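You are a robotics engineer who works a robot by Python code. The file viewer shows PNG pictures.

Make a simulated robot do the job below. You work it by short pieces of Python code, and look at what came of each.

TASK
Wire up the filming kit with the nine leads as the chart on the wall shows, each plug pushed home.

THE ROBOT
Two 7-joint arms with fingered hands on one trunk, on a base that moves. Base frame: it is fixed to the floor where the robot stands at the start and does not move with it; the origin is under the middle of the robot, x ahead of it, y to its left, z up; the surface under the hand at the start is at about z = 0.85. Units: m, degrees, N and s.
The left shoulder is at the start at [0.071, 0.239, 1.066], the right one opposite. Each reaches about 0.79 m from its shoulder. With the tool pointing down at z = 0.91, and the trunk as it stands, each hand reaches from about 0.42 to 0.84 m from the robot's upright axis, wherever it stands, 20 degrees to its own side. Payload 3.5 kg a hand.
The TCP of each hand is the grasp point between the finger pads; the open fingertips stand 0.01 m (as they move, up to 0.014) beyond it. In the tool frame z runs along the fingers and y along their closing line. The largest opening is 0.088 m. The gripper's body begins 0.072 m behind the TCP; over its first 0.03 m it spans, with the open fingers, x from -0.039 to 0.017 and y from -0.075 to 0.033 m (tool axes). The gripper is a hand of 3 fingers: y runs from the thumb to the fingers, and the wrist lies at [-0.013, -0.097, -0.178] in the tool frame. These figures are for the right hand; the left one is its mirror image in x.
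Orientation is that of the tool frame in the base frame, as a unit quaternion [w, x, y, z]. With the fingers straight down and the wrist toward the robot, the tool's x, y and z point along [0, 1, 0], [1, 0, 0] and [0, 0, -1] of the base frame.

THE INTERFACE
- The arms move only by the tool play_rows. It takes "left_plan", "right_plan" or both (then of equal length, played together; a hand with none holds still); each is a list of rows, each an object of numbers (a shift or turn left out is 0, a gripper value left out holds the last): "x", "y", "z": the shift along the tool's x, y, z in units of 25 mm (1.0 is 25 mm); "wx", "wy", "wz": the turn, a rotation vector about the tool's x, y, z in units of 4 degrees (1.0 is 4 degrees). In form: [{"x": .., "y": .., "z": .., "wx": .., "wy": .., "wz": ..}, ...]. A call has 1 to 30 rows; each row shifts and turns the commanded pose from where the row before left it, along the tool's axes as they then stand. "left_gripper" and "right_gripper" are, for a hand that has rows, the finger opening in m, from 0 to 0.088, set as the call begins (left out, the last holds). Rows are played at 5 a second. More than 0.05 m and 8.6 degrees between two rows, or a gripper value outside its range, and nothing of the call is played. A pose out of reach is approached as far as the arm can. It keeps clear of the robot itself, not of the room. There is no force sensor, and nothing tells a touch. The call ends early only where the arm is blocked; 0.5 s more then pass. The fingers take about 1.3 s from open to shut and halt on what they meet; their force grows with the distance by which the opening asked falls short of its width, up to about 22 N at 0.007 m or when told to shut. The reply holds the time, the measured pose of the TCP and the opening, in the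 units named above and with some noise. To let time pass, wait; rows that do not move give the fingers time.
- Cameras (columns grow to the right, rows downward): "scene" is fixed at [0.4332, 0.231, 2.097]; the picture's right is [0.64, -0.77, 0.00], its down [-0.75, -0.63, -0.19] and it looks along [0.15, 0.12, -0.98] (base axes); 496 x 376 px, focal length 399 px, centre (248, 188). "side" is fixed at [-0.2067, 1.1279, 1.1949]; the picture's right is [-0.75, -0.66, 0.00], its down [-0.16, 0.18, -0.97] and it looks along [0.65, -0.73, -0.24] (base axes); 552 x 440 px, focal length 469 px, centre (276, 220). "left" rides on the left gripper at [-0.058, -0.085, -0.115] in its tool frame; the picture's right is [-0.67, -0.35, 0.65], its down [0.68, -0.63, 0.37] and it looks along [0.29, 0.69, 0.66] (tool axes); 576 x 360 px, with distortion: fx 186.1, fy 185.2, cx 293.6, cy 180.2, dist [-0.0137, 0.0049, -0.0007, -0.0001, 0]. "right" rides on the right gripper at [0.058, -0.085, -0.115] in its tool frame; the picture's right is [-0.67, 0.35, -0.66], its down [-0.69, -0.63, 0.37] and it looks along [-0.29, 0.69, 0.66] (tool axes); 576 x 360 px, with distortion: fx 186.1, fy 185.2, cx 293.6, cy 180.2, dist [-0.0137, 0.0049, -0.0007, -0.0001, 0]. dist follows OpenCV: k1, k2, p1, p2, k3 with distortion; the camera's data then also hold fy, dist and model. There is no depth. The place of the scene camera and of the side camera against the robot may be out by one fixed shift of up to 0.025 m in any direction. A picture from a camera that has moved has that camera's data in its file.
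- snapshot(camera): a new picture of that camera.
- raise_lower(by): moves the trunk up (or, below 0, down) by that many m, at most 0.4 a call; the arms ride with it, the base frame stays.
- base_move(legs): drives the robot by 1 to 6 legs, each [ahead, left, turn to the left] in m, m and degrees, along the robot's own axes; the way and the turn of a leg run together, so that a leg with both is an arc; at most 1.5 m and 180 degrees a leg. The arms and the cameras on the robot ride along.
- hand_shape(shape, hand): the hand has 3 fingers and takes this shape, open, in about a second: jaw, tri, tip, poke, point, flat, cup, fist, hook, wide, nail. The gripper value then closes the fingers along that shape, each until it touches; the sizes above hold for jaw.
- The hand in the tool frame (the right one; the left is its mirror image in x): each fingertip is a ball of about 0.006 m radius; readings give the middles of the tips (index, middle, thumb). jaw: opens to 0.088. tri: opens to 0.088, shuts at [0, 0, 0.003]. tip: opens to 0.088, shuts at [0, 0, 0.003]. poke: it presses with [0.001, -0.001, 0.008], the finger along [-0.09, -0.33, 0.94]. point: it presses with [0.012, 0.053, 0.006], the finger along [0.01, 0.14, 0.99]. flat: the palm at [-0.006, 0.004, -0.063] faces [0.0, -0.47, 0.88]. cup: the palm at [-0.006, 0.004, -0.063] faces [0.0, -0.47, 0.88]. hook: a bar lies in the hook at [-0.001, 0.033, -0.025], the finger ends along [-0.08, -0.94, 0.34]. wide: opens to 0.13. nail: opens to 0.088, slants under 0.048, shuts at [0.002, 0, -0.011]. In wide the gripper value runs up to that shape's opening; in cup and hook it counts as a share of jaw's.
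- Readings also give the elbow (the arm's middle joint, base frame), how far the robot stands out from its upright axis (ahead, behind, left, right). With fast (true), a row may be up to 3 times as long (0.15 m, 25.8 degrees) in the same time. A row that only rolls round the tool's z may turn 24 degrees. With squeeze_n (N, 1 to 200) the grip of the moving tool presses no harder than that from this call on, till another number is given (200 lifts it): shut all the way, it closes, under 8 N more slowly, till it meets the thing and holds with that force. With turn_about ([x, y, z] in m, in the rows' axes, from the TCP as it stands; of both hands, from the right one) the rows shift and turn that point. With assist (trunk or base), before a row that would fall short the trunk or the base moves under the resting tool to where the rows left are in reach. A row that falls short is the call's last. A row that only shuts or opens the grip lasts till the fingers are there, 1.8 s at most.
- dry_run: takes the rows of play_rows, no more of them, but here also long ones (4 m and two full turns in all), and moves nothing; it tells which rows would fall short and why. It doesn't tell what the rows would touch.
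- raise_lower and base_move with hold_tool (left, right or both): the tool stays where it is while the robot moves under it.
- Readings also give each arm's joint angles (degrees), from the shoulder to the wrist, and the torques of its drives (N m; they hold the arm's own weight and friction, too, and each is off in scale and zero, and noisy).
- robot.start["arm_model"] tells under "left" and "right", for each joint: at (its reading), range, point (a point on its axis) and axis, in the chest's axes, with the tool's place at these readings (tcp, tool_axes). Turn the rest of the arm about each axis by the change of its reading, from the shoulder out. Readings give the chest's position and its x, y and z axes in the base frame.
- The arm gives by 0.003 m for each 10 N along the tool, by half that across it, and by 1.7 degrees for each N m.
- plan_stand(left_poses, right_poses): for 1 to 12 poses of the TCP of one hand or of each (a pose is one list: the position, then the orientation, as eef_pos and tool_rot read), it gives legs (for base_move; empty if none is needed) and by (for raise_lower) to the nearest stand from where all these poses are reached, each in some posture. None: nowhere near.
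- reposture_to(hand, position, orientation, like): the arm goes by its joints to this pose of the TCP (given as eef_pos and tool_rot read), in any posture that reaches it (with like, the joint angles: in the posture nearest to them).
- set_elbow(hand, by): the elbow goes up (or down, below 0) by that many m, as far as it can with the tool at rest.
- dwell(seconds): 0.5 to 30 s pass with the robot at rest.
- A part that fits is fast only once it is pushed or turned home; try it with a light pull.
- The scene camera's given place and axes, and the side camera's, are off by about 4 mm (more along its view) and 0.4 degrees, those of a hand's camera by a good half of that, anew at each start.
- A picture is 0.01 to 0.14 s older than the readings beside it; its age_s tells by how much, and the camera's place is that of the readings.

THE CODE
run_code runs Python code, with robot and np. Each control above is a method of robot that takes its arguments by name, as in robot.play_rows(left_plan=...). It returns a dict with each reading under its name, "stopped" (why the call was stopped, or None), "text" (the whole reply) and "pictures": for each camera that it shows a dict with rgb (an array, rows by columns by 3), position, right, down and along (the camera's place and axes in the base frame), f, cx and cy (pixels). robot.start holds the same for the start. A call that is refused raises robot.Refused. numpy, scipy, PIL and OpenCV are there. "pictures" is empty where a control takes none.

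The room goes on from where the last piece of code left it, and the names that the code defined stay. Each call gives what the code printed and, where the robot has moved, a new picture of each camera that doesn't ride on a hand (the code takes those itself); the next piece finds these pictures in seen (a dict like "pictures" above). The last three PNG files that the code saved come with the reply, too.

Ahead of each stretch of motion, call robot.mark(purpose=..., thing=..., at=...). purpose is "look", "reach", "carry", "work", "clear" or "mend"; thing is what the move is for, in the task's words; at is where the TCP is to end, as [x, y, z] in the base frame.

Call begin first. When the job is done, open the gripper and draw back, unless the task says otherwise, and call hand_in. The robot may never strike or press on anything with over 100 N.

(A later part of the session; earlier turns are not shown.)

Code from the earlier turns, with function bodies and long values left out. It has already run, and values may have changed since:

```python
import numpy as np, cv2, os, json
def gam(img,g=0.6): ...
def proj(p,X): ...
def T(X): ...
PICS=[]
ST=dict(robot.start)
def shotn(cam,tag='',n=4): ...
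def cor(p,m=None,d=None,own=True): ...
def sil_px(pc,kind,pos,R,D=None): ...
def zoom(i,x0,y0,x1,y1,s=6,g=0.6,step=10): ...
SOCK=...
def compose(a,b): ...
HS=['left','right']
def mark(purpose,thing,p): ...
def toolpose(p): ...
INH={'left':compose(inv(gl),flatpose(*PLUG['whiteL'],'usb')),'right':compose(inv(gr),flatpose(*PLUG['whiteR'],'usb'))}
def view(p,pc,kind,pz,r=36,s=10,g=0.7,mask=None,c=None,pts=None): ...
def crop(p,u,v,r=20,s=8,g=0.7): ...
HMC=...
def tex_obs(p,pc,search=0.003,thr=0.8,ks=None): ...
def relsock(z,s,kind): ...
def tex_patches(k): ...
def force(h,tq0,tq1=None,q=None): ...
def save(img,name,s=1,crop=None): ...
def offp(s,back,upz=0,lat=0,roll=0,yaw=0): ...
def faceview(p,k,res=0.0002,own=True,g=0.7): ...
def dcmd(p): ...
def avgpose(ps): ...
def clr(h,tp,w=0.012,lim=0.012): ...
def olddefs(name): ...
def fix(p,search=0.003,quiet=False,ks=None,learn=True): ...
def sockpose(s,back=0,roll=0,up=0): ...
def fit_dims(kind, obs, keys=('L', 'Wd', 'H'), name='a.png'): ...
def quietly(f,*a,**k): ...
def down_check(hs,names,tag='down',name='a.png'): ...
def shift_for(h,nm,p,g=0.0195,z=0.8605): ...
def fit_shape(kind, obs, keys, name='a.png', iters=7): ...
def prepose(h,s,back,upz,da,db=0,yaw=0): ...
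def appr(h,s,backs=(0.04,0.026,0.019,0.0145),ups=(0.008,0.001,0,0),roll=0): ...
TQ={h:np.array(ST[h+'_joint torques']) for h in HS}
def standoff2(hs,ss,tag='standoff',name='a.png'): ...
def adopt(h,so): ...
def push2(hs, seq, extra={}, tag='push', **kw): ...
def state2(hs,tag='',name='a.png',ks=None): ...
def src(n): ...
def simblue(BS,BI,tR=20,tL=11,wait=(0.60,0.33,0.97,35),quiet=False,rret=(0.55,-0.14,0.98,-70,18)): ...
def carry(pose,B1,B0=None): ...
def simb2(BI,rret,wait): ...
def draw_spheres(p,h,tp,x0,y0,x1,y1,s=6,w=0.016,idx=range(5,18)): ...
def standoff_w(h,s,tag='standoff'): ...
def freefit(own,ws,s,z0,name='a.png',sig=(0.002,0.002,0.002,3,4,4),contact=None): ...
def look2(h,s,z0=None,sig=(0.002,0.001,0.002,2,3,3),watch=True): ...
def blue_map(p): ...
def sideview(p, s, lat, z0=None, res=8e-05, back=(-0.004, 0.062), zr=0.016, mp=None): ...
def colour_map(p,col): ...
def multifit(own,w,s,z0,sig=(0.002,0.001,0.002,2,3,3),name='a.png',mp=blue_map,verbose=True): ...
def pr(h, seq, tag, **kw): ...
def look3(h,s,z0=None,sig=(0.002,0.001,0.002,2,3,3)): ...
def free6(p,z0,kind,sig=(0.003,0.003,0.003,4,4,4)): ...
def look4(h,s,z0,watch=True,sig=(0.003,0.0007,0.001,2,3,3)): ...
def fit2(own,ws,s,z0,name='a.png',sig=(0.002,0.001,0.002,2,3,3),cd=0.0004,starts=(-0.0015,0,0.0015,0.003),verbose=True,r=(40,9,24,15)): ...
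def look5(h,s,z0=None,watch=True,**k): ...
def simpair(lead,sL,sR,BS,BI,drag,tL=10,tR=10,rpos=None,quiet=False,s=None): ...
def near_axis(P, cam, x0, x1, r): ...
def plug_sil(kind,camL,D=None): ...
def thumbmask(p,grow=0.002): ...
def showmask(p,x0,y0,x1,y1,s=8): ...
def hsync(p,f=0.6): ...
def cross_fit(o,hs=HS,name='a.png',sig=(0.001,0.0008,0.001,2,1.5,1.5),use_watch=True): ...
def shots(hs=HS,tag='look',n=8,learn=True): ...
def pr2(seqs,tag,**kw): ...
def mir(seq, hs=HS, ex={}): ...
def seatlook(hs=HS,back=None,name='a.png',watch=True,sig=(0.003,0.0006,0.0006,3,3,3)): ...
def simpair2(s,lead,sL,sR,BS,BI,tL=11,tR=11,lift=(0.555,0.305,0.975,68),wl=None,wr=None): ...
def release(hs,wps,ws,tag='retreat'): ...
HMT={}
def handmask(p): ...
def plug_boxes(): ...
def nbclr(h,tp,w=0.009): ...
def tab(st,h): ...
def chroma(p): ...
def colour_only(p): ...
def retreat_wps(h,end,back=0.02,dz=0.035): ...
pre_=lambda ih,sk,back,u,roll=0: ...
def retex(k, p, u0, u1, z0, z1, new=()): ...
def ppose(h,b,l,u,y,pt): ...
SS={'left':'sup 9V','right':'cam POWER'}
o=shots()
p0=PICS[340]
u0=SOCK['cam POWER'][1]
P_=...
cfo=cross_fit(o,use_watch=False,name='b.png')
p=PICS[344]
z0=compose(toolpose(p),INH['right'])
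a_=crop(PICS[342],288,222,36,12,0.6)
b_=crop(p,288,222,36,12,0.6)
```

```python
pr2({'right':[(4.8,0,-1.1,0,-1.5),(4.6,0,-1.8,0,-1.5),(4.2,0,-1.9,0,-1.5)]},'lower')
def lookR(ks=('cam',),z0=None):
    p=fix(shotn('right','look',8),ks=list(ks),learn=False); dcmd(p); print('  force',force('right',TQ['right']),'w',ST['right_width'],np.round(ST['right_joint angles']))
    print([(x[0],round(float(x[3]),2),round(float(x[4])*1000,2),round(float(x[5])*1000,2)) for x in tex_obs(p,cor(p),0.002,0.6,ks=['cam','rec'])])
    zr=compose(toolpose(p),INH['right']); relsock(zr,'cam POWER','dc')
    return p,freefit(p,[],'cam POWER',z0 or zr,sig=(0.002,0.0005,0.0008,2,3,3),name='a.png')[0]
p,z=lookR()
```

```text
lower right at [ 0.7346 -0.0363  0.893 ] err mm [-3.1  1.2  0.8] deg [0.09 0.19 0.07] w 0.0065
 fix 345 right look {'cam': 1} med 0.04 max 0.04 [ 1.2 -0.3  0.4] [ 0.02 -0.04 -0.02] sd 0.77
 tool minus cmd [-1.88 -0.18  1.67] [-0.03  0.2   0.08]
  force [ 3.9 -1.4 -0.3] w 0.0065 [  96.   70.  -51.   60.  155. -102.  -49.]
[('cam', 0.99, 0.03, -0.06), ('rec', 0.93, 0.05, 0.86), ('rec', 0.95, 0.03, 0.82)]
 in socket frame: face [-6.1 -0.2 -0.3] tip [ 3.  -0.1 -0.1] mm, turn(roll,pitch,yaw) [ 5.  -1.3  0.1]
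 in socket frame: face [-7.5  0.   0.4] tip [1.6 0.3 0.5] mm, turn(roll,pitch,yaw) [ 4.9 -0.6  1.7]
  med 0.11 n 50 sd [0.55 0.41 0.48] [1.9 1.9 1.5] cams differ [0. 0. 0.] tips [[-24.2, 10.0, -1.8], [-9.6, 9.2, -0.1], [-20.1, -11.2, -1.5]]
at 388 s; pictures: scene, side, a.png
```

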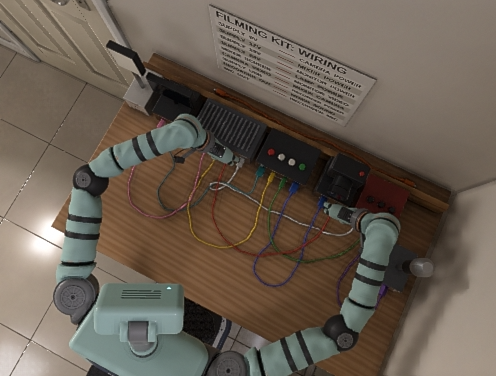

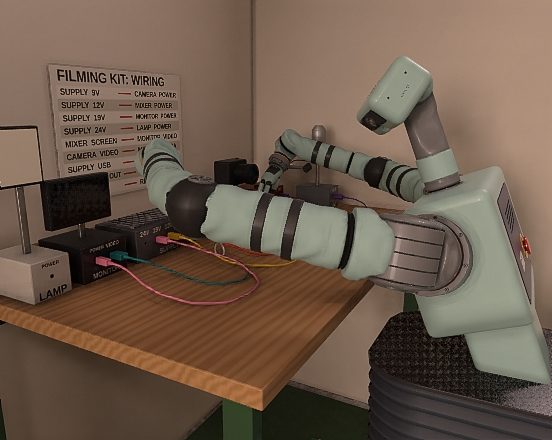

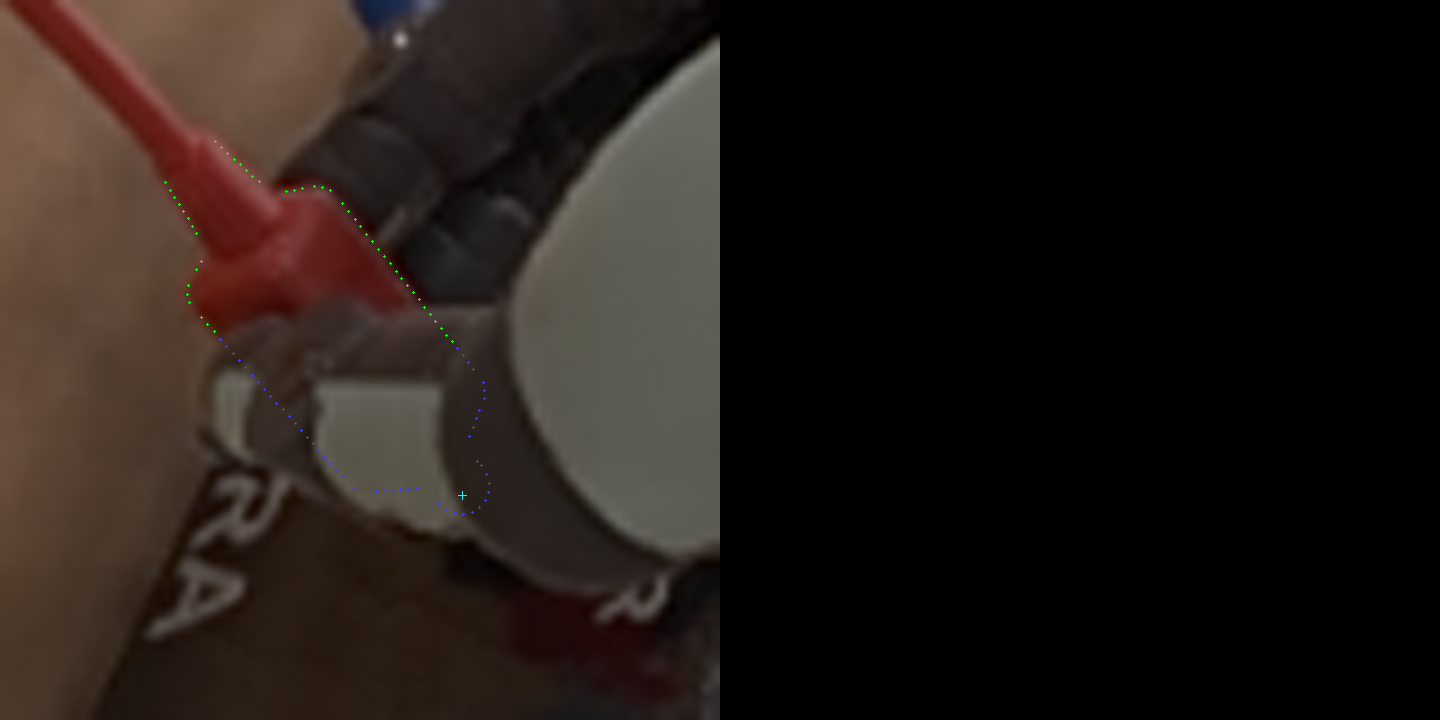

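```python
pr2({'left':[(2.8,.5,-.5,0,0),(.6,.9,-.9,-.3,-.5),(-1.6,1.3,-1.3,-.5,-1),(-3.6,1.6,-1.6,-.7,-1.3)],
     'right':[(2.6,-.4,-2.2,0,-1.7),(.4,-.8,-2.6,.3,-2.0),(-1.8,-1.1,-3.0,.5,-2.4),(-3.8,-1.3,-3.3,.7,-2.8)]},'push',squeeze_n=17,left_gripper=0.0,right_gripper=0.0)
sl=seatlook(name='b.png')
p,z=lookR(z0=sl['right'][1])
```

```text
push left at [0.7422 0.3174 0.8941] err mm [-3.5 -2.8  1.8] deg [-0.21 -0.11  0.03] w 0.0076
  push right at [ 0.7402 -0.0378  0.8931] err mm [-5.4  1.2  2.8] deg [-0.07 -0.04  0.11] w 0.0066
 fix 346 left look {'mix': 4, 'sup': 5} med 0.11 max 0.63 [0.2 1.8 1. ] [ 0.05 -0.04 -0.18] sd 0.21
 fix 347 right look {'mix': 1, 'rec': 2} med 0.05 max 0.25 [ 0.  -0.6 -0.7] [ 0.11  0.03 -0.09] sd 0.37
 tool minus cmd [-3.62 -1.    2.2 ] [-0.19 -0.06 -0.2 ]
 tool minus cmd [-5.36  0.76  2.99] [-0.   -0.04 -0.09]
left sup 9V force [ 9.2  3.5 -0.8] w 0.0076 rigid back 0.0
 in socket frame: face [-0.4 -0.2  0.3] tip [ 8.7 -0.4  0.4] mm, turn(roll,pitch,yaw) [-3.4 -0.6 -1.6]
  med 0.07 n 47 sd [0.58 0.44 0.45] [2.7 2.  1.6] cams differ [0. 0. 0.] tips [[-20.9, -8.5, 0.1], [-12.0, -8.6, 1.6], [-21.3, 11.2, -0.1]]
 in socket frame: face [-0.4  0.5  1.2] tip [8.7 0.4 1.7] mm, turn(roll,pitch,yaw) [-5.  -2.7 -0.4]
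  med 0.13 n 115 sd [0.25 0.34 0.3 ] [2.5 0.6 0.7] cams differ [0.1 0.1 0.7] tips [[-21.0, -8.6, -0.4], [-12.1, -9.0, 0.8], [-21.0, 11.1, -0.0]]
right cam POWER force [ 9.3 -3.1 -0.5] w 0.0066 rigid back 1.6
 in socket frame: face [-6.   0.   0.2] tip [3.1 0.5 0.3] mm, turn(roll,pitch,yaw) [ 5.2 -0.8  2.9]
  med 0.11 n 52 sd [0.56 0.43 0.44] [2.6 1.9 1.5] cams differ [0. 0. 0.] tips [[-21.2, 9.6, -2.2], [-6.6, 8.7, -0.1], [-18.7, -10.2, -1.4]]
 in socket frame: face [-5.   0.1  0.6] tip [ 4.  -0.   1.5] mm, turn(roll,pitch,yaw) [ 6.9 -5.4 -0.4]
  med 0.19 n 122 sd [0.25 0.34 0.31] [2.5 0.6 0.7] cams differ [-0. -0. -0.] tips [[-22.7, 8.4, -1.0], [-8.0, 8.2, -0.1], [-19.1, -11.3, 0.1]]
 fix 348 no labels seen
 tool minus cmd [-5.72  1.33  3.03] [-0.11 -0.04 -0.  ]
  force [ 9.3 -3.1 -0.5] w 0.0066 [  96.   69.  -50.   57.  154. -102.  -51.]
[('rec', 0.92, 0.69, 0.02), ('rec', 0.94, 0.76, -0.01)]
 in socket frame: face [-1.9  0.  -0.3] tip [7.2 0.1 0.2] mm, turn(roll,pitch,yaw) [ 4.9 -2.8  0.8]
 in socket frame: face [-6.8  0.1  0.6] tip [2.3 0.6 0.7] mm, turn(roll,pitch,yaw) [ 5.3 -0.2  3.3]
  med 0.09 n 52 sd [0.56 0.41 0.46] [1.9 1.8 1.5] cams differ [0. 0. 0.] tips [[-20.6, 10.2, -2.9], [-6.1, 9.1, -0.7], [-18.3, -9.7, -2.0]]
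at 390 s; pictures: scene, side, b.png, a.png
```

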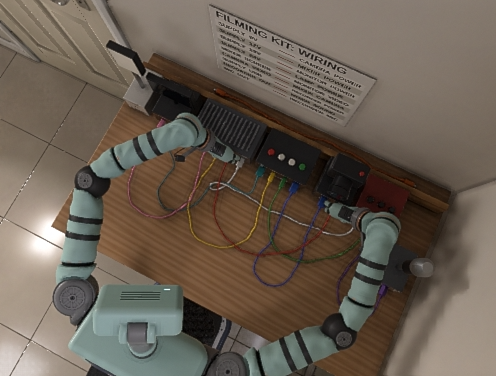

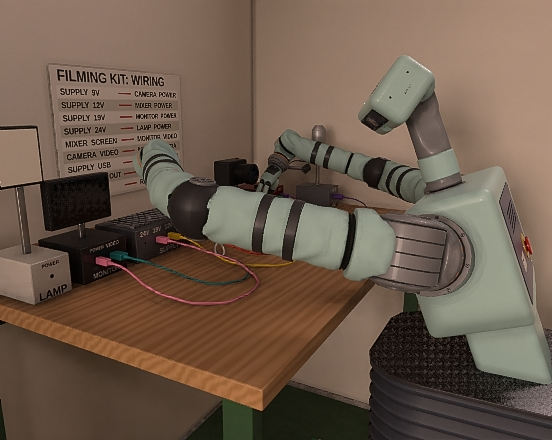

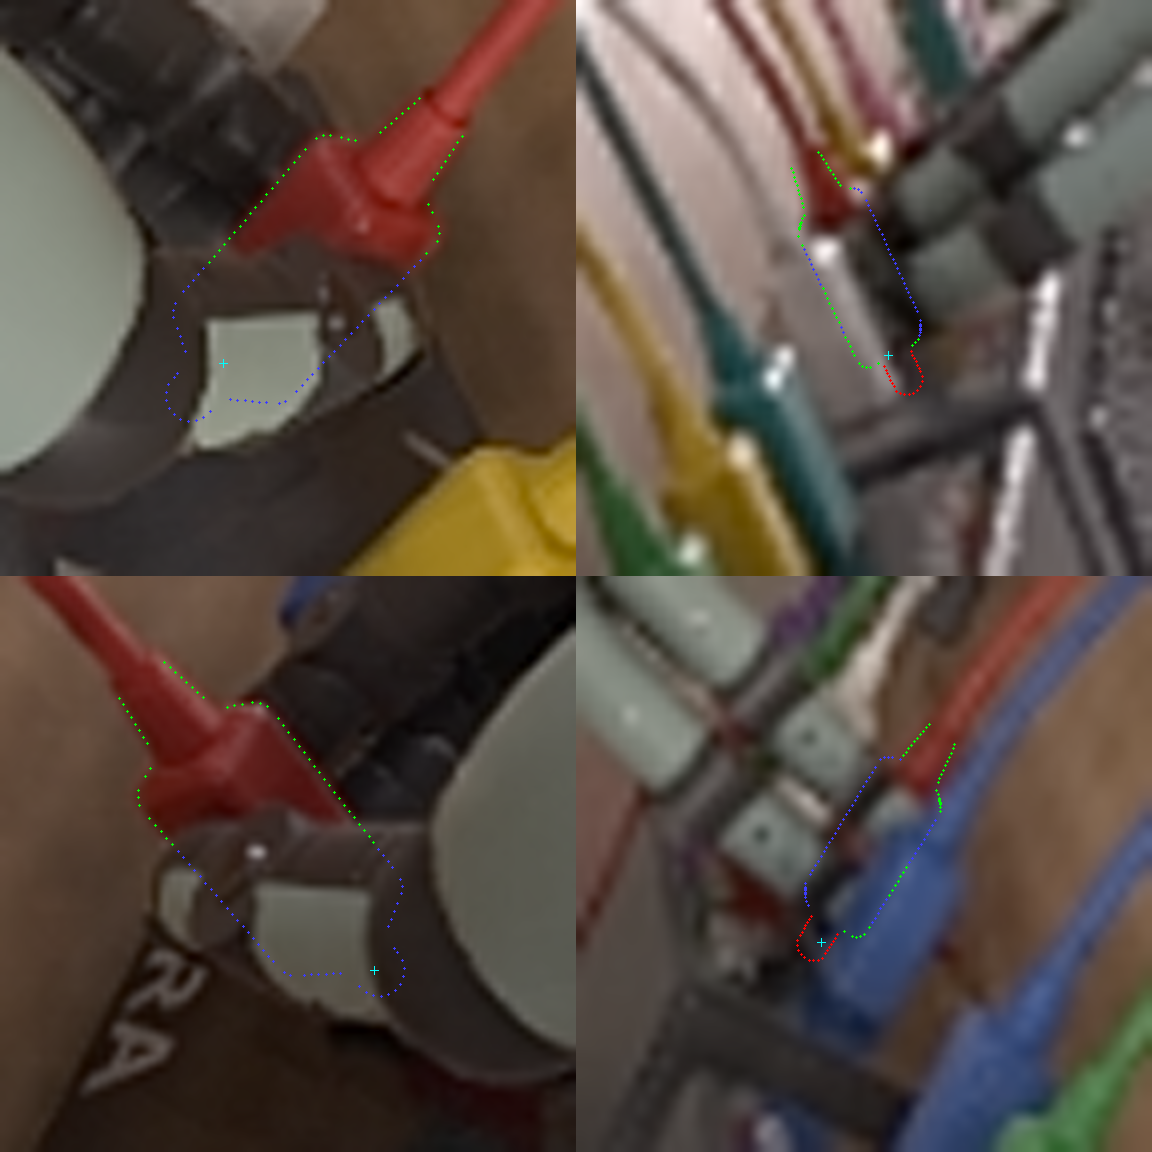

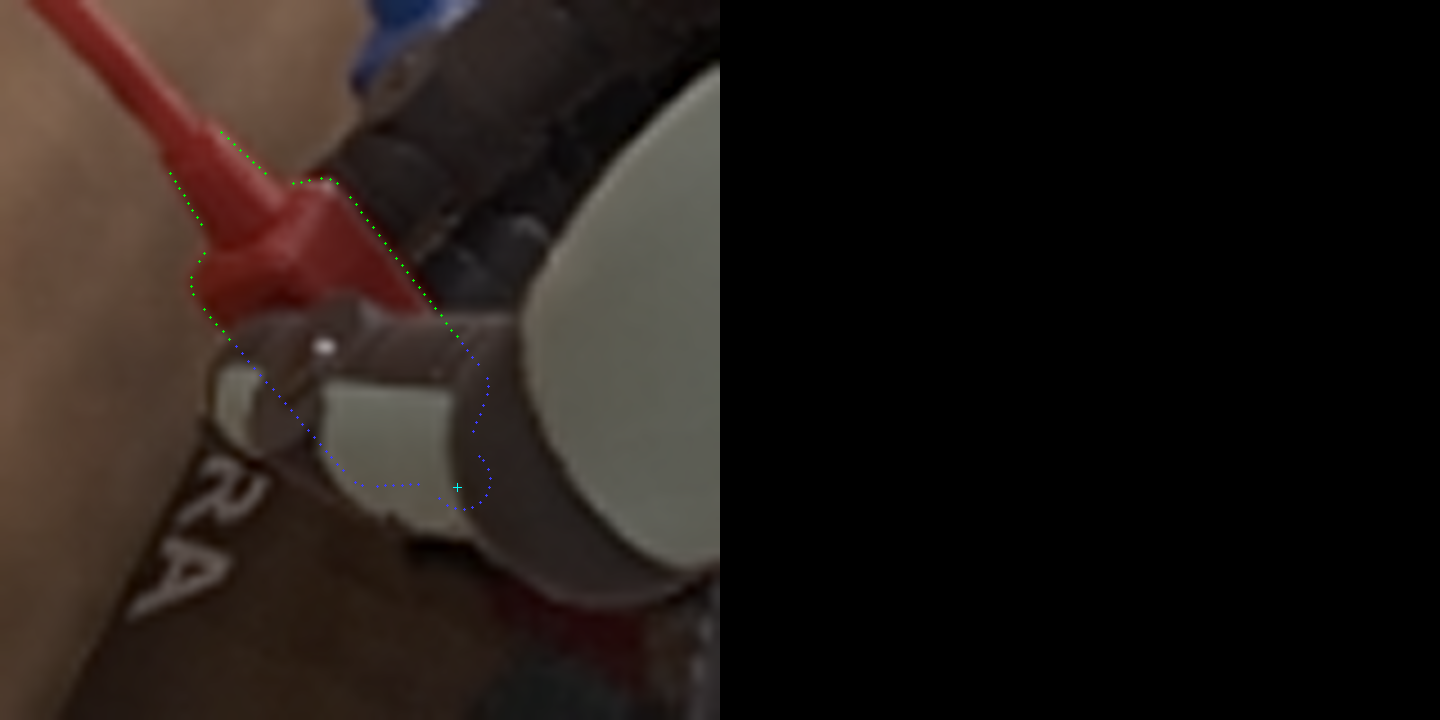

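```python
retex('rec',PICS[340],0.036,0.056,0.904,0.9215)
P_=tex_patches('cam'); P_+=[dict(k='cam',u=u0-0.0105,z=0.8625,hw=0.0042,hh=0.0066)]
for i in(340,342,344,345,348):
    p=PICS[i]; fix(p,ks=['cam','rec'],learn=False)
    print('   ',[(x[0],round(float(x[3]),2),round(float(x[4])*1000,2),round(float(x[5])*1000,2)) for x in tex_obs(p,cor(p),0.002,0.6,ks=['cam','rec'])])
    zr=compose(toolpose(p),INH['right']); relsock(zr,'cam POWER','dc')
    if i==348: zr=(zr[0]-zr[1][:,0]*0.003,zr[1])
    z=freefit(p,[],'cam POWER',zr,sig=(0.002,0.0005,0.0008,2,3,3),name='a.png')[0]
print(clr('right',toolpose(p),0.008,0.015),nbclr('right',toolpose(p)))
save(np.hstack([cv2.resize(gam(p),None,fx=1.5,fy=1.5),zoom(PICS[346],210,50,290,120,s=8)[:540]]),'b.png')
```

```text
fix 340 right red pre {'cam': 12, 'rec': 1} med 0.05 max 0.17 [-0.2  0.1 -0. ] [ 0.01  0.01 -0.  ] sd 0.27
    [('cam', 0.98, -0.02, -0.05), ('cam', 0.97, -0.0, 0.01), ('cam', 0.98, 0.04, 0.02), ('cam', 0.99, -0.02, 0.08), ('cam', 0.99, 0.02, -0.02), ('cam', 0.98, -0.03, -0.01), ('cam', 0.96, -0.07, -0.03), ('cam', 0.95, 0.2, -0.07), ('cam', 0.98, -0.01, -0.05), ('cam', 0.99, -0.02, 0.07), ('cam', 0.99, 0.01, 0.02), ('cam', 0.99, -0.04, 0.06), ('rec', 0.99, -0.01, 0.0)]
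 in socket frame: face [-49.9  -0.3  26.3] tip [-40.8  -0.2  26.7] mm, turn(roll,pitch,yaw) [ 7.  -2.4  0.9]
 in socket frame: face [-50.1  -0.3  26.5] tip [-41.   -0.2  26.8] mm, turn(roll,pitch,yaw) [ 7.1 -2.2  1.1]
  med 0.13 n 47 sd [0.55 0.42 0.48] [1.9 2.  1.5] cams differ [0. 0. 0.] tips [[-24.9, 9.6, -1.0], [-12.0, 8.6, 1.1], [-20.6, -11.3, -0.1]]
 fix 342 right look {'cam': 3, 'rec': 1} med 0.02 max 0.04 [-0.4 -0.1 -0.6] [ 0.03  0.01 -0.  ] sd 0.31
    [('cam', 0.99, -0.01, -0.02), ('cam', 0.99, -0.01, -0.03), ('cam', 0.99, -0.01, -0.01), ('rec', 0.97, 0.01, 0.02)]
 in socket frame: face [-13.9  -0.7  -0.7] tip [-4.8 -0.6 -0.5] mm, turn(roll,pitch,yaw) [ 4.9 -1.3  0.5]
 in socket frame: face [-14.1  -0.8  -0.7] tip [-5.  -0.6 -0.6] mm, turn(roll,pitch,yaw) [ 4.9 -0.6  1.2]
  med 0.14 n 45 sd [0.58 0.42 0.48] [1.9 2.  1.6] cams differ [0. 0. 0.] tips [[-24.8, 8.6, -1.5], [-11.9, 8.9, 1.1], [-20.7, -11.0, -0.2]]
 fix 344 right look {'cam': 3, 'rec': 1} med 0.03 max 0.04 [1.3 0.4 0.5] [ 0.05 -0.04 -0.02] sd 0.31
    [('cam', 0.99, 0.02, -0.04), ('cam', 0.99, 0.01, -0.03), ('cam', 0.99, 0.0, -0.06), ('rec', 0.97, 0.0, 0.02)]
 in socket frame: face [-7.   0.2  1.5] tip [2.1 0.2 1.7] mm, turn(roll,pitch,yaw) [ 5.  -1.3 -0.1]
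 in socket frame: face [-7.8  0.2  1.5] tip [1.3 0.1 1.5] mm, turn(roll,pitch,yaw) [ 4.9 -0.2 -0.7]
  med 0.14 n 49 sd [0.55 0.42 0.47] [1.9 2.  1.6] cams differ [0. 0. 0.] tips [[-25.2, 9.3, -1.3], [-10.5, 9.0, 0.5], [-20.2, -11.7, -1.0]]
 fix 345 right look {'cam': 2, 'rec': 1} med 0.09 max 0.09 [ 1.3 -0.2 -0. ] [ 0.07 -0.04 -0.04] sd 0.33
    [('cam', 0.99, 0.01, -0.11), ('cam', 0.99, 0.01, -0.11), ('rec', 0.97, 0.02, 0.06)]
 in socket frame: face [-5.9 -0.  -0.6] tip [ 3.3  0.  -0.4] mm, turn(roll,pitch,yaw) [ 5.  -1.3  0.1]
 in socket frame: face [-7.3  0.2  0.1] tip [1.8 0.4 0.2] mm, turn(roll,pitch,yaw) [ 4.9 -0.7  1.7]
  med 0.11 n 50 sd [0.55 0.41 0.48] [1.9 1.9 1.5] cams differ [0. 0. 0.] tips [[-24.2, 10.0, -1.8], [-9.6, 9.2, -0.1], [-20.1, -11.2, -1.5]]
 fix 348 right look {'cam': 1, 'rec': 1} med 0.08 max 0.10 [ 1.1 -0.2 -0.9] [ 0.02 -0.03 -0.04] sd 0.37
    [('cam', 0.98, 0.07, -0.14), ('rec', 0.97, -0.0, 0.03)]
 in socket frame: face [-0.5 -0.2 -0.6] tip [ 8.6 -0.1 -0.1] mm, turn(roll,pitch,yaw) [ 4.9 -2.8  0.8]
 in socket frame: face [-4.9 -0.   0.2] tip [4.2 0.3 0.5] mm, turn(roll,pitch,yaw) [ 4.9 -1.7  1.9]
  med 0.10 n 52 sd [0.52 0.41 0.46] [1.9 1.9 1.5] cams differ [0. 0. 0.] tips [[-21.4, 9.7, -2.2], [-6.8, 8.9, -0.4], [-18.6, -10.1, -1.5]]
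[('mid', 'cam', 6.8), ('thb', 'cam', 14.3), ('mid2', 'cam', 6.6), ('mid3', 'cam', 7.6), ('kn2', 'lens', 8.5), ('palm', 'lens', 11.9)] (np.float64(3.7), 'idx2', 'cam VIDEO')
at 390 s; pictures: a.png, b.png
```

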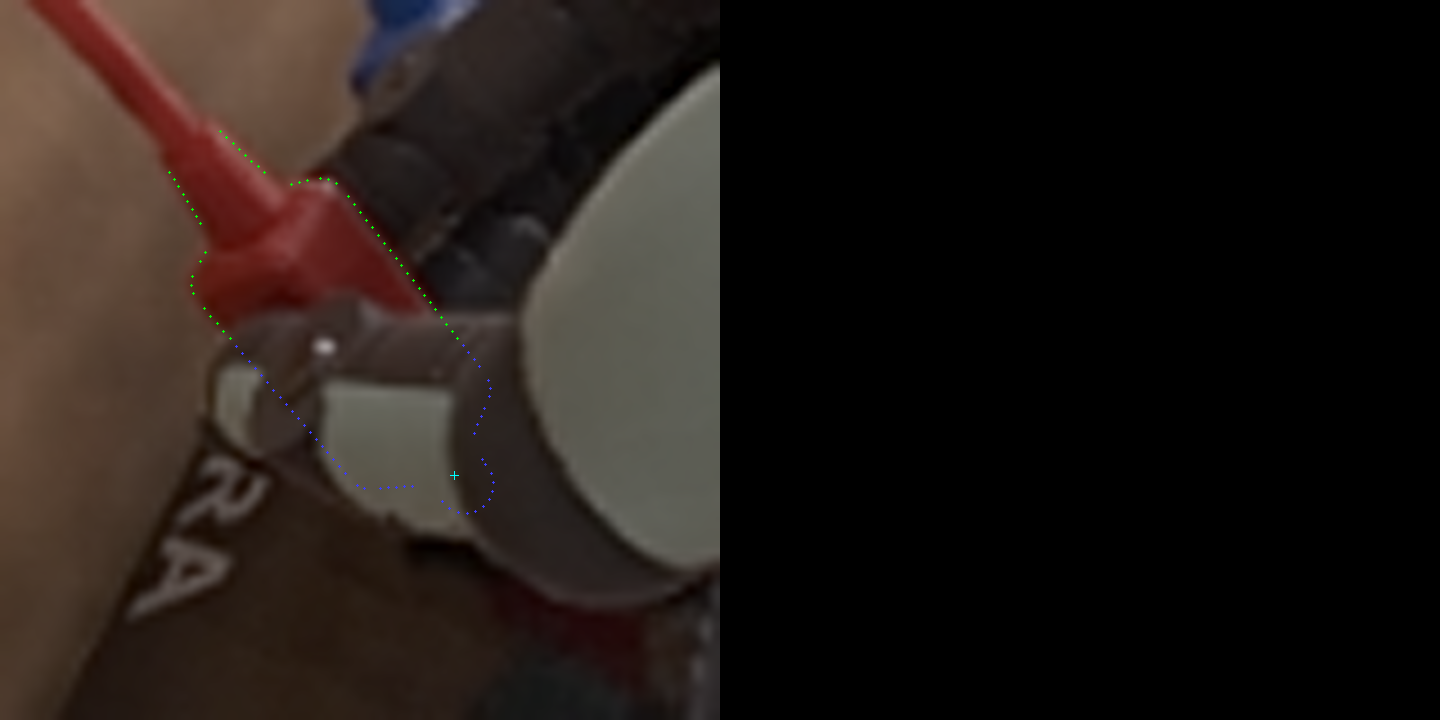

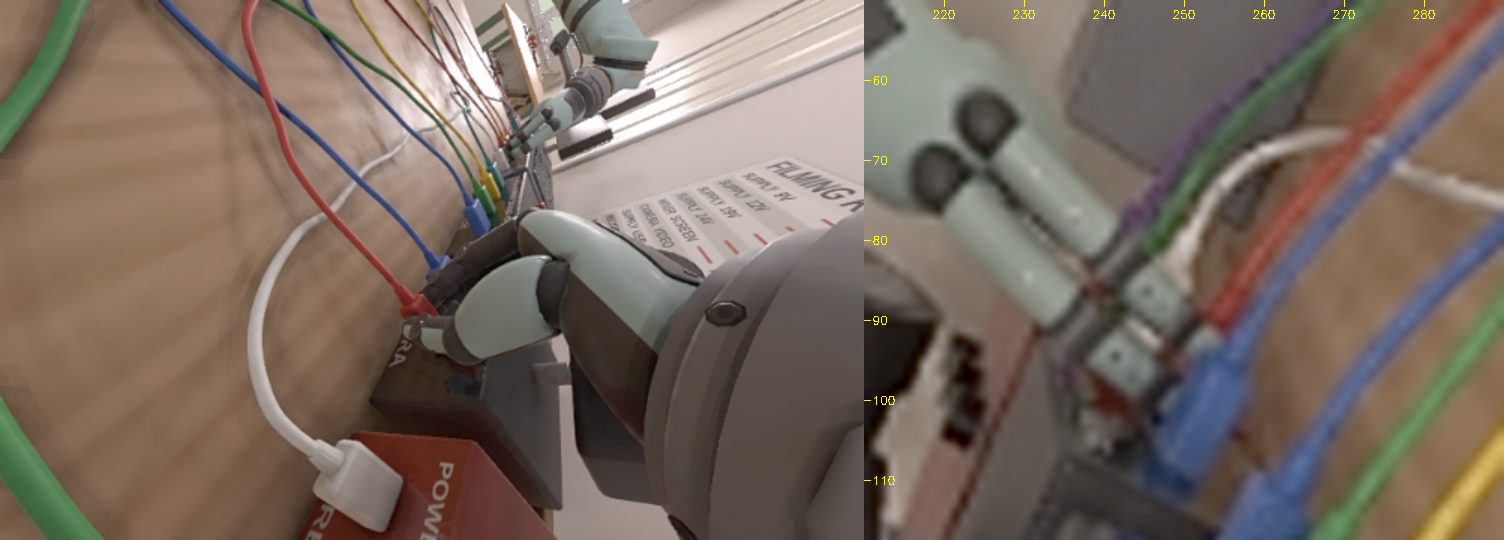

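```python
pr2({'left':[(-5.0,1.8,-1.8,-.7,-1.6),(-6.2,2.0,-2.0,-.8,-1.8)],'right':[(-5.3,-1.0,-3.3,.4,-3.1),(-6.7,-0.9,-3.5,.2,-3.4)]},'push')
pL=fix(shotn('left','look',8),learn=False); print('left force',force('left',TQ['left'])); fit2(pL,[],'sup 9V',offp('sup 9V',0.0003,0,0,-3),name=None,sig=(0.003,0.0006,0.0006,3,3,3),starts=(-0.001,0.001),verbose=False)
p,z=lookR(('cam','rec'),offp('cam POWER',0.002,0,0,5)); print(clr('right',toolpose(p),0.008,0.012),nbclr('right',toolpose(p)))
```

```text
push left at [0.7441 0.3166 0.8944] err mm [-4.1 -4.   2.7] deg [-0.21  0.15 -0.1 ] w 0.0076
  push right at [ 0.7436 -0.0377  0.8935] err mm [-4.9  0.8  3.6] deg [-0.32 -0.08  0.09] w 0.0066
 fix 349 left look {'mix': 4, 'sup': 5} med 0.11 max 0.34 [-0.2  2.   0.6] [ 0.07 -0.04 -0.2 ] sd 0.21
left force [10.6  2.4 -1.8]
 in socket frame: face [-0.2 -0.2  0.2] tip [ 8.9 -0.3  0.3] mm, turn(roll,pitch,yaw) [-2.7 -0.7 -1. ]
  med 0.11 n 52 sd [0.55 0.43 0.44] [2.7 1.9 1.6] cams differ [0. 0. 0.] tips [[-22.0, -7.7, -0.4], [-9.9, -9.3, 2.2], [-19.7, 12.1, 0.1]]
 fix 350 right look {'rec': 1} med 0.03 max 0.03 [0.4 1.1 0.8] [ 0.02 -0.02  0.01] sd 0.77
 tool minus cmd [-4.16  0.63  3.24] [-0.2  -0.11  0.03]
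  force [10.1 -1.7 -0.4] w 0.0066 [  96.   69.  -50.   57.  153. -101.  -51.]
[('rec', 0.96, -0.01, -0.01)]
 in socket frame: face [ 2.5 -0.3 -0.2] tip [11.6 -0.2  0.3] mm, turn(roll,pitch,yaw) [ 4.8 -3.5  0.4]
 in socket frame: face [-2.1 -0.   0.3] tip [7.  0.4 0.3] mm, turn(roll,pitch,yaw) [ 5.  -0.2  2.5]
  med 0.09 n 52 sd [0.56 0.41 0.46] [1.9 1.8 1.5] cams differ [0. 0. 0.] tips [[-20.9, 10.0, -2.8], [-5.6, 9.5, -0.1], [-18.4, -9.9, -1.9]]
[('mid', 'cam', 3.7), ('thb', 'cam', 11.3), ('mid2', 'cam', 3.5), ('mid3', 'cam', 4.7), ('kn2', 'lens', 6.0), ('palm', 'lens', 9.8)] (np.float64(3.5), 'idx2', 'cam VIDEO')
at 390 s; pictures: scene, side, a.png
```

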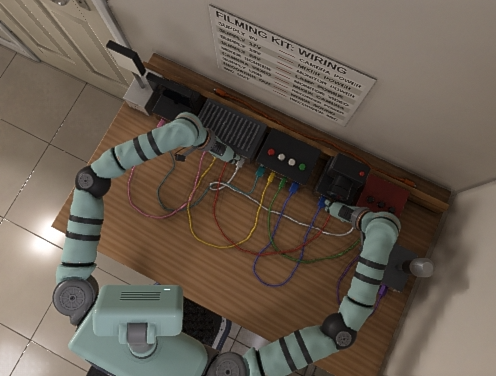

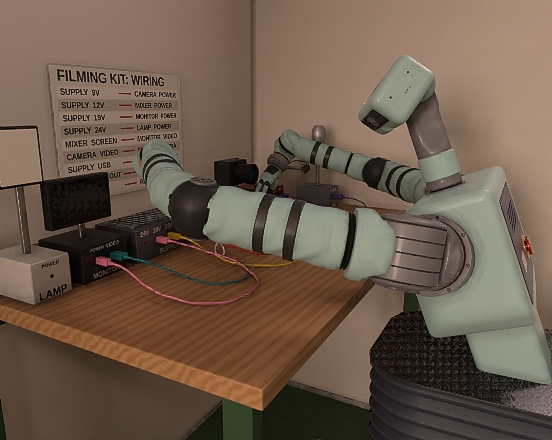

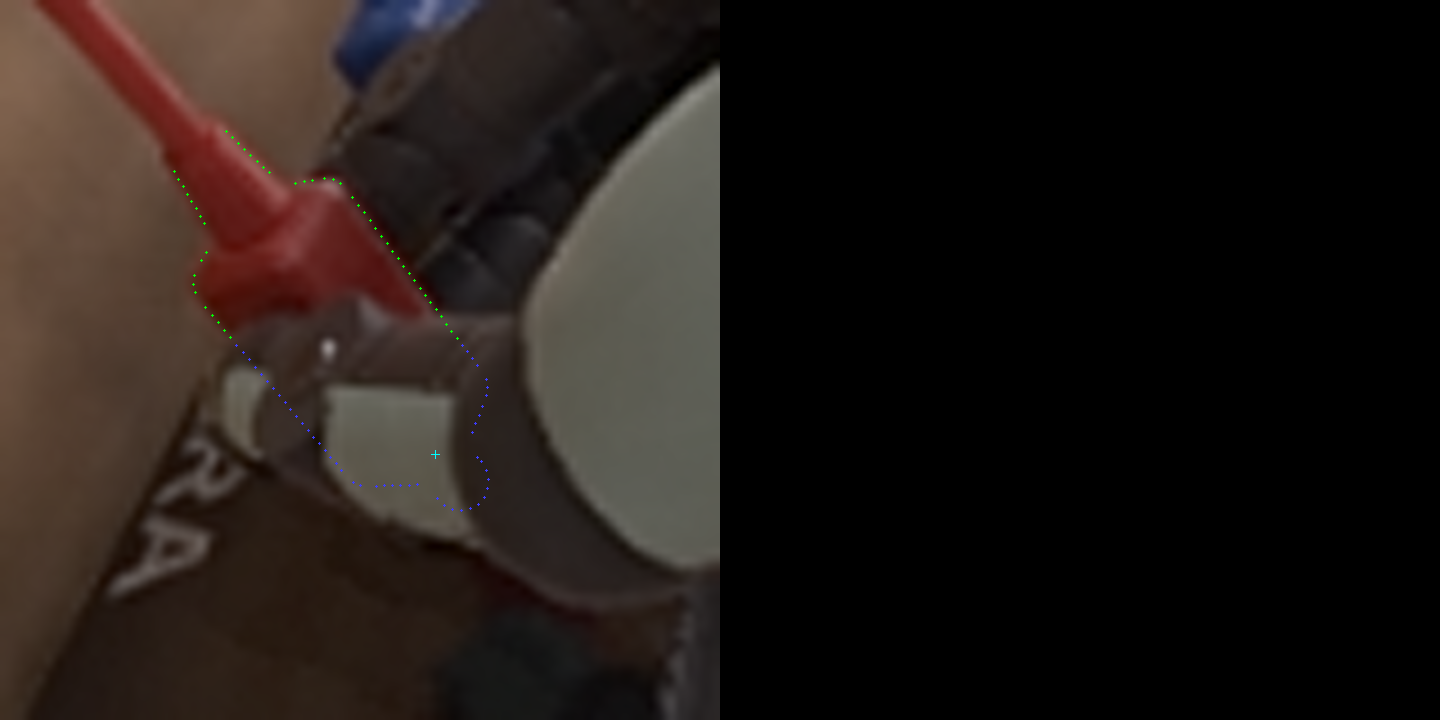

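```python
pr2({'right':[(-8.2,-1.0,-3.7,.2,-3.7),(-9.4,-1.2,-3.9,.2,-3.9)]},'home')
m=HMT['right'].astype(np.uint8).copy(); cv2.fillPoly(m,[np.array([(250,232),(263,231),(276,237),(290,243),(290,262),(250,262)],np.int32)],0); HMT['right']=m.astype(HMC['right'].dtype)
q=fix(PICS[350],ks=['cam','rec'],learn=False); freefit(q,[],'cam POWER',offp('cam POWER',0.002,0,0,5),sig=(0.002,0.0005,0.0008,2,3,3),name=None)
p,z=lookR(('cam','rec'),offp('cam POWER',0.0007,0,0,5)); print(clr('right',toolpose(p),0.008,0.012),nbclr('right',toolpose(p)))
```

```text
home right at [ 0.7439 -0.0385  0.8931] err mm [-7.2  0.3  3.8] deg [ 0.04  0.16 -0.22] w 0.0066
 fix 350 right look {'cam': 1, 'rec': 1} med 0.03 max 0.04 [0.4 1.1 0.7] [ 0.01 -0.02  0.01] sd 0.36
 in socket frame: face [-2.1 -0.   0.2] tip [7.  0.4 0.3] mm, turn(roll,pitch,yaw) [ 5.  -0.3  2.5]
  med 0.09 n 52 sd [0.56 0.41 0.46] [1.9 1.8 1.5] cams differ [0. 0. 0.] tips [[-20.9, 10.0, -2.8], [-5.5, 9.5, -0.1], [-18.4, -9.9, -1.9]]
 fix 351 right look {'rec': 1} med 0.01 max 0.01 [ 0.2 -0.3 -0.1] [ 0.   -0.01 -0.01] sd 0.77
 tool minus cmd [-4.35  0.38  3.12] [ 0.02  0.03 -0.16]
  force [13.3 -1.6 -3.1] w 0.0066 [  96.   69.  -50.   57.  153. -101.  -52.]
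[('rec', 0.96, 0.0, -0.0)]
 in socket frame: face [ 5.1 -0.9 -0.8] tip [14.1 -0.9 -0.2] mm, turn(roll,pitch,yaw) [ 5.  -3.9  0.2]
 in socket frame: face [-0.5 -0.2 -0.1] tip [ 8.6  0.3 -0. ] mm, turn(roll,pitch,yaw) [ 4.9 -0.7  3. ]
  med 0.08 n 55 sd [0.56 0.41 0.45] [1.9 1.8 1.5] cams differ [0. 0. 0.] tips [[-19.9, 9.7, -2.9], [-4.7, 8.5, -0.2], [-17.7, -10.2, -2.1]]
[('mid', 'cam', 1.2), ('thb', 'cam', 8.8), ('mid2', 'cam', 1.1), ('mid3', 'cam', 2.3), ('kn2', 'lens', 3.9), ('thb2', 'cam', 10.8), ('palm', 'lens', 7.9)] (np.float64(3.8), 'idx2', 'cam VIDEO')
at 391 s; pictures: scene, side, a.png
```

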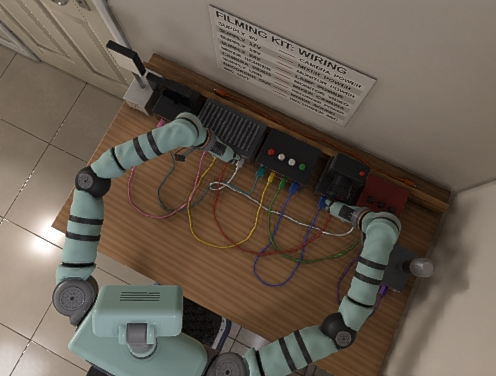

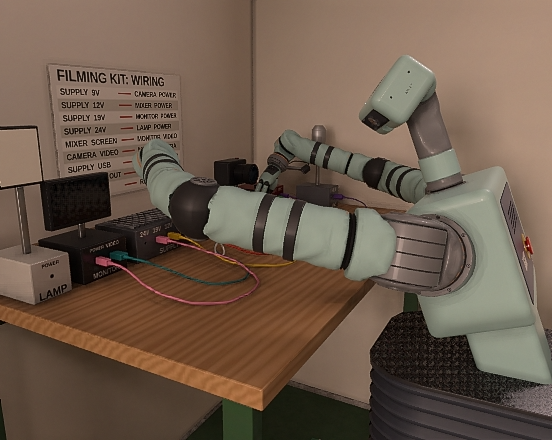

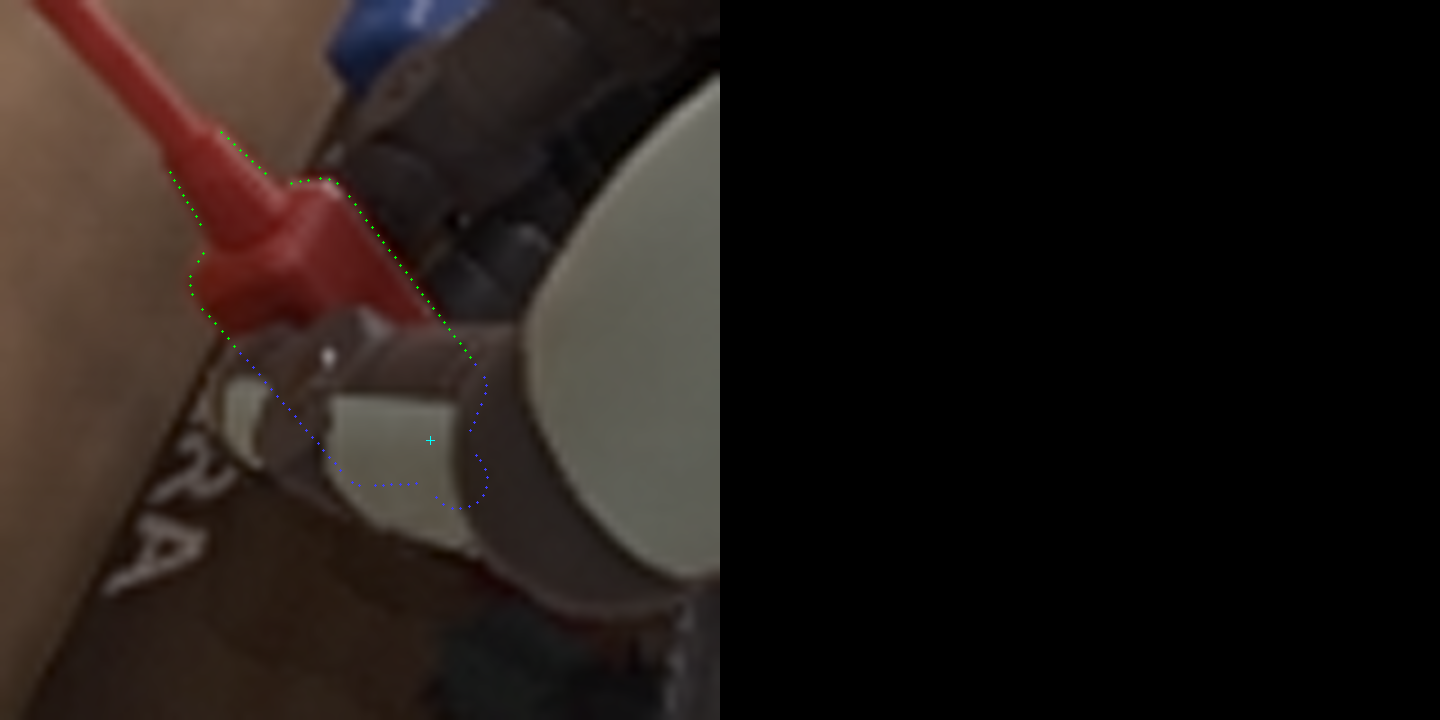

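```python
m=HMT['right'].astype(np.uint8).copy(); cv2.fillPoly(m,[np.array([(240,226),(262,229),(270,235),(290,243),(290,262),(240,262)],np.int32)],0); HMT['right']=m.astype(HMC['right'].dtype)
retex('rec',PICS[340],0.036,0.056,0.904,0.9215,[(0.044,0.9135,0.004,0.0055)])
for i in(348,350,351):
    q=fix(PICS[i],ks=['cam','rec'],learn=False); print('   ',[(x[0],round(float(x[3]),2),round(float(x[4])*1000,2),round(float(x[5])*1000,2)) for x in tex_obs(q,cor(q),0.002,0.6,ks=['cam','rec'])])
    relsock(compose(toolpose(q),INH['right']),'cam POWER','dc')
    freefit(q,[],'cam POWER',offp('cam POWER',0.004 if i==348 else 0.0015,0,0,5),sig=(0.002,0.0003,0.0003,2,2,2),name=None)
pL=fix(shotn('left','watch',16),learn=False)
save(np.hstack([zoom(pL,225,70,275,120,s=14,g=0.55),zoom(PICS[351],245,185,315,255,s=10,g=0.5)]),'b.png')
```

```text
fix 348 right look {'cam': 1, 'rec': 2} med 0.06 max 0.12 [ 1.  -0.2 -0.9] [ 0.03 -0.03 -0.04] sd 0.36
    [('cam', 0.98, 0.07, -0.18), ('cam', 0.98, 0.07, -0.17), ('rec', 0.97, -0.03, 0.02), ('rec', 0.94, 0.03, 0.02)]
 in socket frame: face [-0.6 -0.2 -0.6] tip [ 8.5 -0.1 -0.1] mm, turn(roll,pitch,yaw) [ 4.9 -2.8  0.8]
 in socket frame: face [-5.   0.   0.1] tip [4.1 0.4 0.3] mm, turn(roll,pitch,yaw) [ 5.1 -1.1  2.4]
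  med 0.12 n 52 sd [0.42 0.24 0.24] [1.9 1.4 1.1] cams differ [0. 0. 0.] tips [[-21.2, 9.7, -2.3], [-6.6, 8.9, -0.3], [-18.6, -10.1, -1.5]]
 fix 350 right look {'cam': 1, 'rec': 2} med 0.05 max 0.06 [0.4 1.1 0.8] [ 0.01 -0.02  0.02] sd 0.34
    [('cam', 0.99, 0.01, 0.01), ('rec', 0.96, -0.03, 0.0), ('rec', 0.93, 0.02, -0.02)]
 in socket frame: face [ 2.5 -0.3 -0.2] tip [11.6 -0.3  0.3] mm, turn(roll,pitch,yaw) [ 4.8 -3.5  0.4]
 in socket frame: face [-1.9  0.   0.1] tip [7.2 0.4 0.2] mm, turn(roll,pitch,yaw) [ 5.  -0.6  2. ]
  med 0.10 n 52 sd [0.44 0.24 0.24] [1.9 1.3 1.2] cams differ [0. 0. 0.] tips [[-21.2, 9.7, -2.5], [-5.9, 9.4, 0.1], [-18.5, -10.1, -1.6]]
 fix 351 right look {'rec': 2} med 0.07 max 0.07 [ 0.  -0.4 -0. ] [ 0.   -0.01 -0.01] sd 0.74
    [('rec', 0.96, -0.03, 0.0), ('rec', 0.93, 0.04, -0.01)]
 in socket frame: face [ 4.9 -1.  -0.7] tip [14.  -1.  -0.1] mm, turn(roll,pitch,yaw) [ 5.  -3.9  0.2]
 in socket frame: face [-0.5 -0.1 -0.1] tip [8.6 0.3 0.1] mm, turn(roll,pitch,yaw) [ 4.9 -1.2  2.6]
  med 0.08 n 55 sd [0.44 0.24 0.24] [1.9 1.4 1.1] cams differ [0. 0. 0.] tips [[-20.2, 9.5, -2.6], [-5.0, 8.4, -0.1], [-17.8, -10.4, -1.9]]
 fix 352 left watch {'mix': 4, 'sup': 5} med 0.10 max 0.22 [-0.2  2.   0.6] [ 0.08 -0.04 -0.2 ] sd 0.21
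at 391 s; pictures: b.png
```

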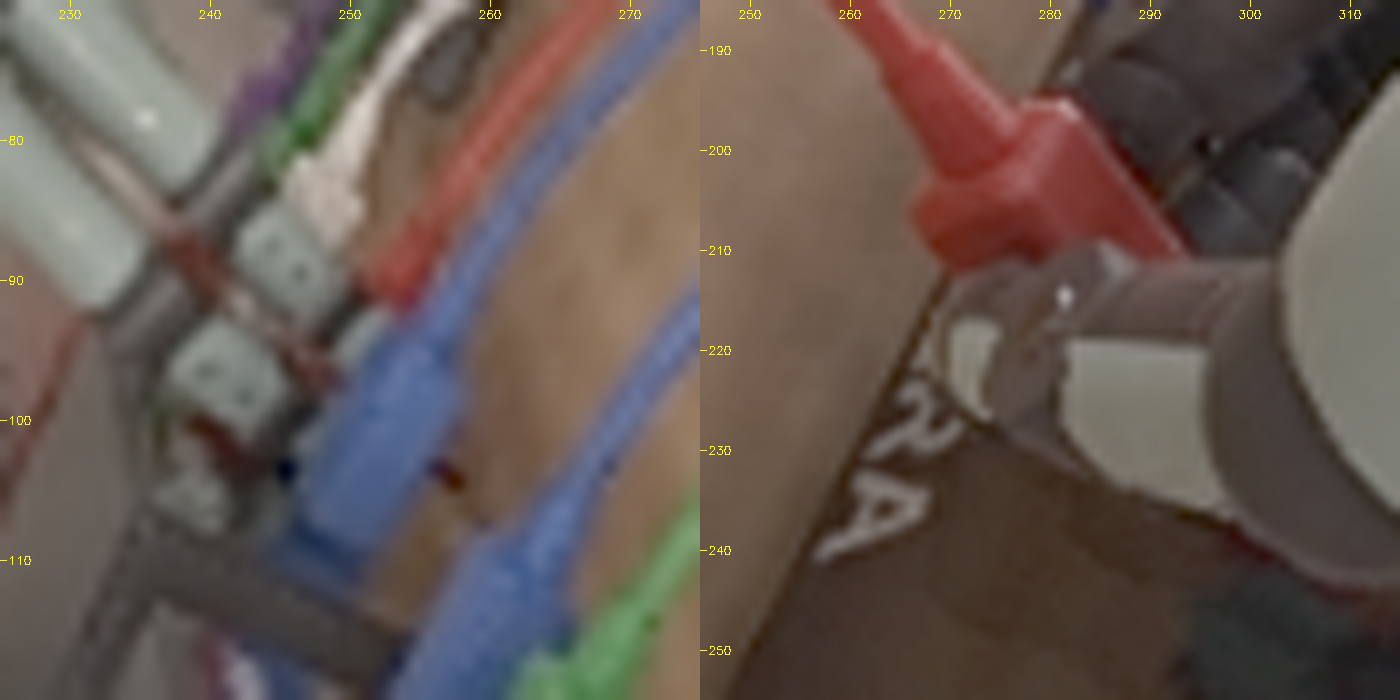

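```python
t_=olddefs('rectp')[-1][2].replace('cs<0.3','cs<0.23'); exec(t_,globals())
for i in(348,350,351):
    q=fix(PICS[i],ks=['cam','rec'],learn=False); print('   ',[(x[0],round(float(x[3]),2),round(float(x[4])*1000,2),round(float(x[5])*1000,2)) for x in tex_obs(q,cor(q),0.002,0.6,ks=['cam','rec'])])
    relsock(compose(toolpose(q),INH['right']),'cam POWER','dc')
    z=freefit(q,[],'cam POWER',offp('cam POWER',0.004 if i==348 else 0.0015,0,0,5),sig=(0.002,0.0003,0.0003,2,2,2),name=None)[0]
# the left camera sees the red plug's rear next to the blue plug, which is known to be home
pc=cor(pL); ims=[]
for b_ in(0,0.0015):
    im=view(pL,pc,'dc',offp('cam POWER',b_,0,0,5),16,22,c=proj(pc,offp('cam POWER',0.025)[0])[0])
    P,uv,n,it=sil_px(pc,'hdmi',*sockpose('cam VIDEO',0.0)); c=proj(pc,offp('cam POWER',0.025)[0])[0]
    for q_ in uv: x=(q_-[round(c[0])-16,round(c[1])-16])*22; cv2.circle(im,(int(x[0]),int(x[1])),1,(255,255,0),-1)
    ims.append(im)
save(np.hstack(ims),'b.png')
```

```text
fix 348 right look {'cam': 1, 'rec': 2} med 0.06 max 0.12 [ 1.  -0.2 -0.9] [ 0.03 -0.03 -0.04] sd 0.36
    [('cam', 0.98, 0.07, -0.18), ('cam', 0.98, 0.07, -0.17), ('rec', 0.97, -0.03, 0.02), ('rec', 0.94, 0.03, 0.02)]
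 in socket frame: face [-0.6 -0.2 -0.6] tip [ 8.5 -0.1 -0.1] mm, turn(roll,pitch,yaw) [ 4.9 -2.8  0.8]
 in socket frame: face [-5.   0.   0.1] tip [4.1 0.4 0.3] mm, turn(roll,pitch,yaw) [ 5.1 -1.1  2.4]
  med 0.12 n 52 sd [0.42 0.24 0.24] [1.9 1.4 1.1] cams differ [0. 0. 0.] tips [[-21.2, 9.7, -2.3], [-6.6, 8.9, -0.3], [-18.6, -10.1, -1.5]]
 fix 350 right look {'cam': 1, 'rec': 2} med 0.05 max 0.06 [0.4 1.1 0.8] [ 0.01 -0.02  0.02] sd 0.34
    [('cam', 0.99, 0.01, 0.01), ('rec', 0.96, -0.03, 0.0), ('rec', 0.93, 0.02, -0.02)]
 in socket frame: face [ 2.5 -0.3 -0.2] tip [11.6 -0.3  0.3] mm, turn(roll,pitch,yaw) [ 4.8 -3.5  0.4]
 in socket frame: face [-1.9  0.   0.1] tip [7.2 0.4 0.2] mm, turn(roll,pitch,yaw) [ 5.  -0.6  2. ]
  med 0.10 n 52 sd [0.44 0.24 0.24] [1.9 1.3 1.2] cams differ [0. 0. 0.] tips [[-21.2, 9.7, -2.5], [-5.9, 9.4, 0.1], [-18.5, -10.1, -1.6]]
 fix 351 right look {'rec': 2} med 0.07 max 0.07 [ 0.  -0.4 -0. ] [ 0.   -0.01 -0.01] sd 0.74
    [('rec', 0.96, -0.03, 0.0), ('rec', 0.93, 0.04, -0.01)]
 in socket frame: face [ 4.9 -1.  -0.7] tip [14.  -1.  -0.1] mm, turn(roll,pitch,yaw) [ 5.  -3.9  0.2]
 in socket frame: face [-0.5 -0.1 -0.1] tip [8.6 0.3 0.1] mm, turn(roll,pitch,yaw) [ 4.9 -1.2  2.6]
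  med 0.08 n 55 sd [0.44 0.24 0.24] [1.9 1.4 1.1] cams differ [0. 0. 0.] tips [[-20.2, 9.5, -2.6], [-5.0, 8.4, -0.1], [-17.8, -10.4, -1.9]]
at 391 s; pictures: b.png
```

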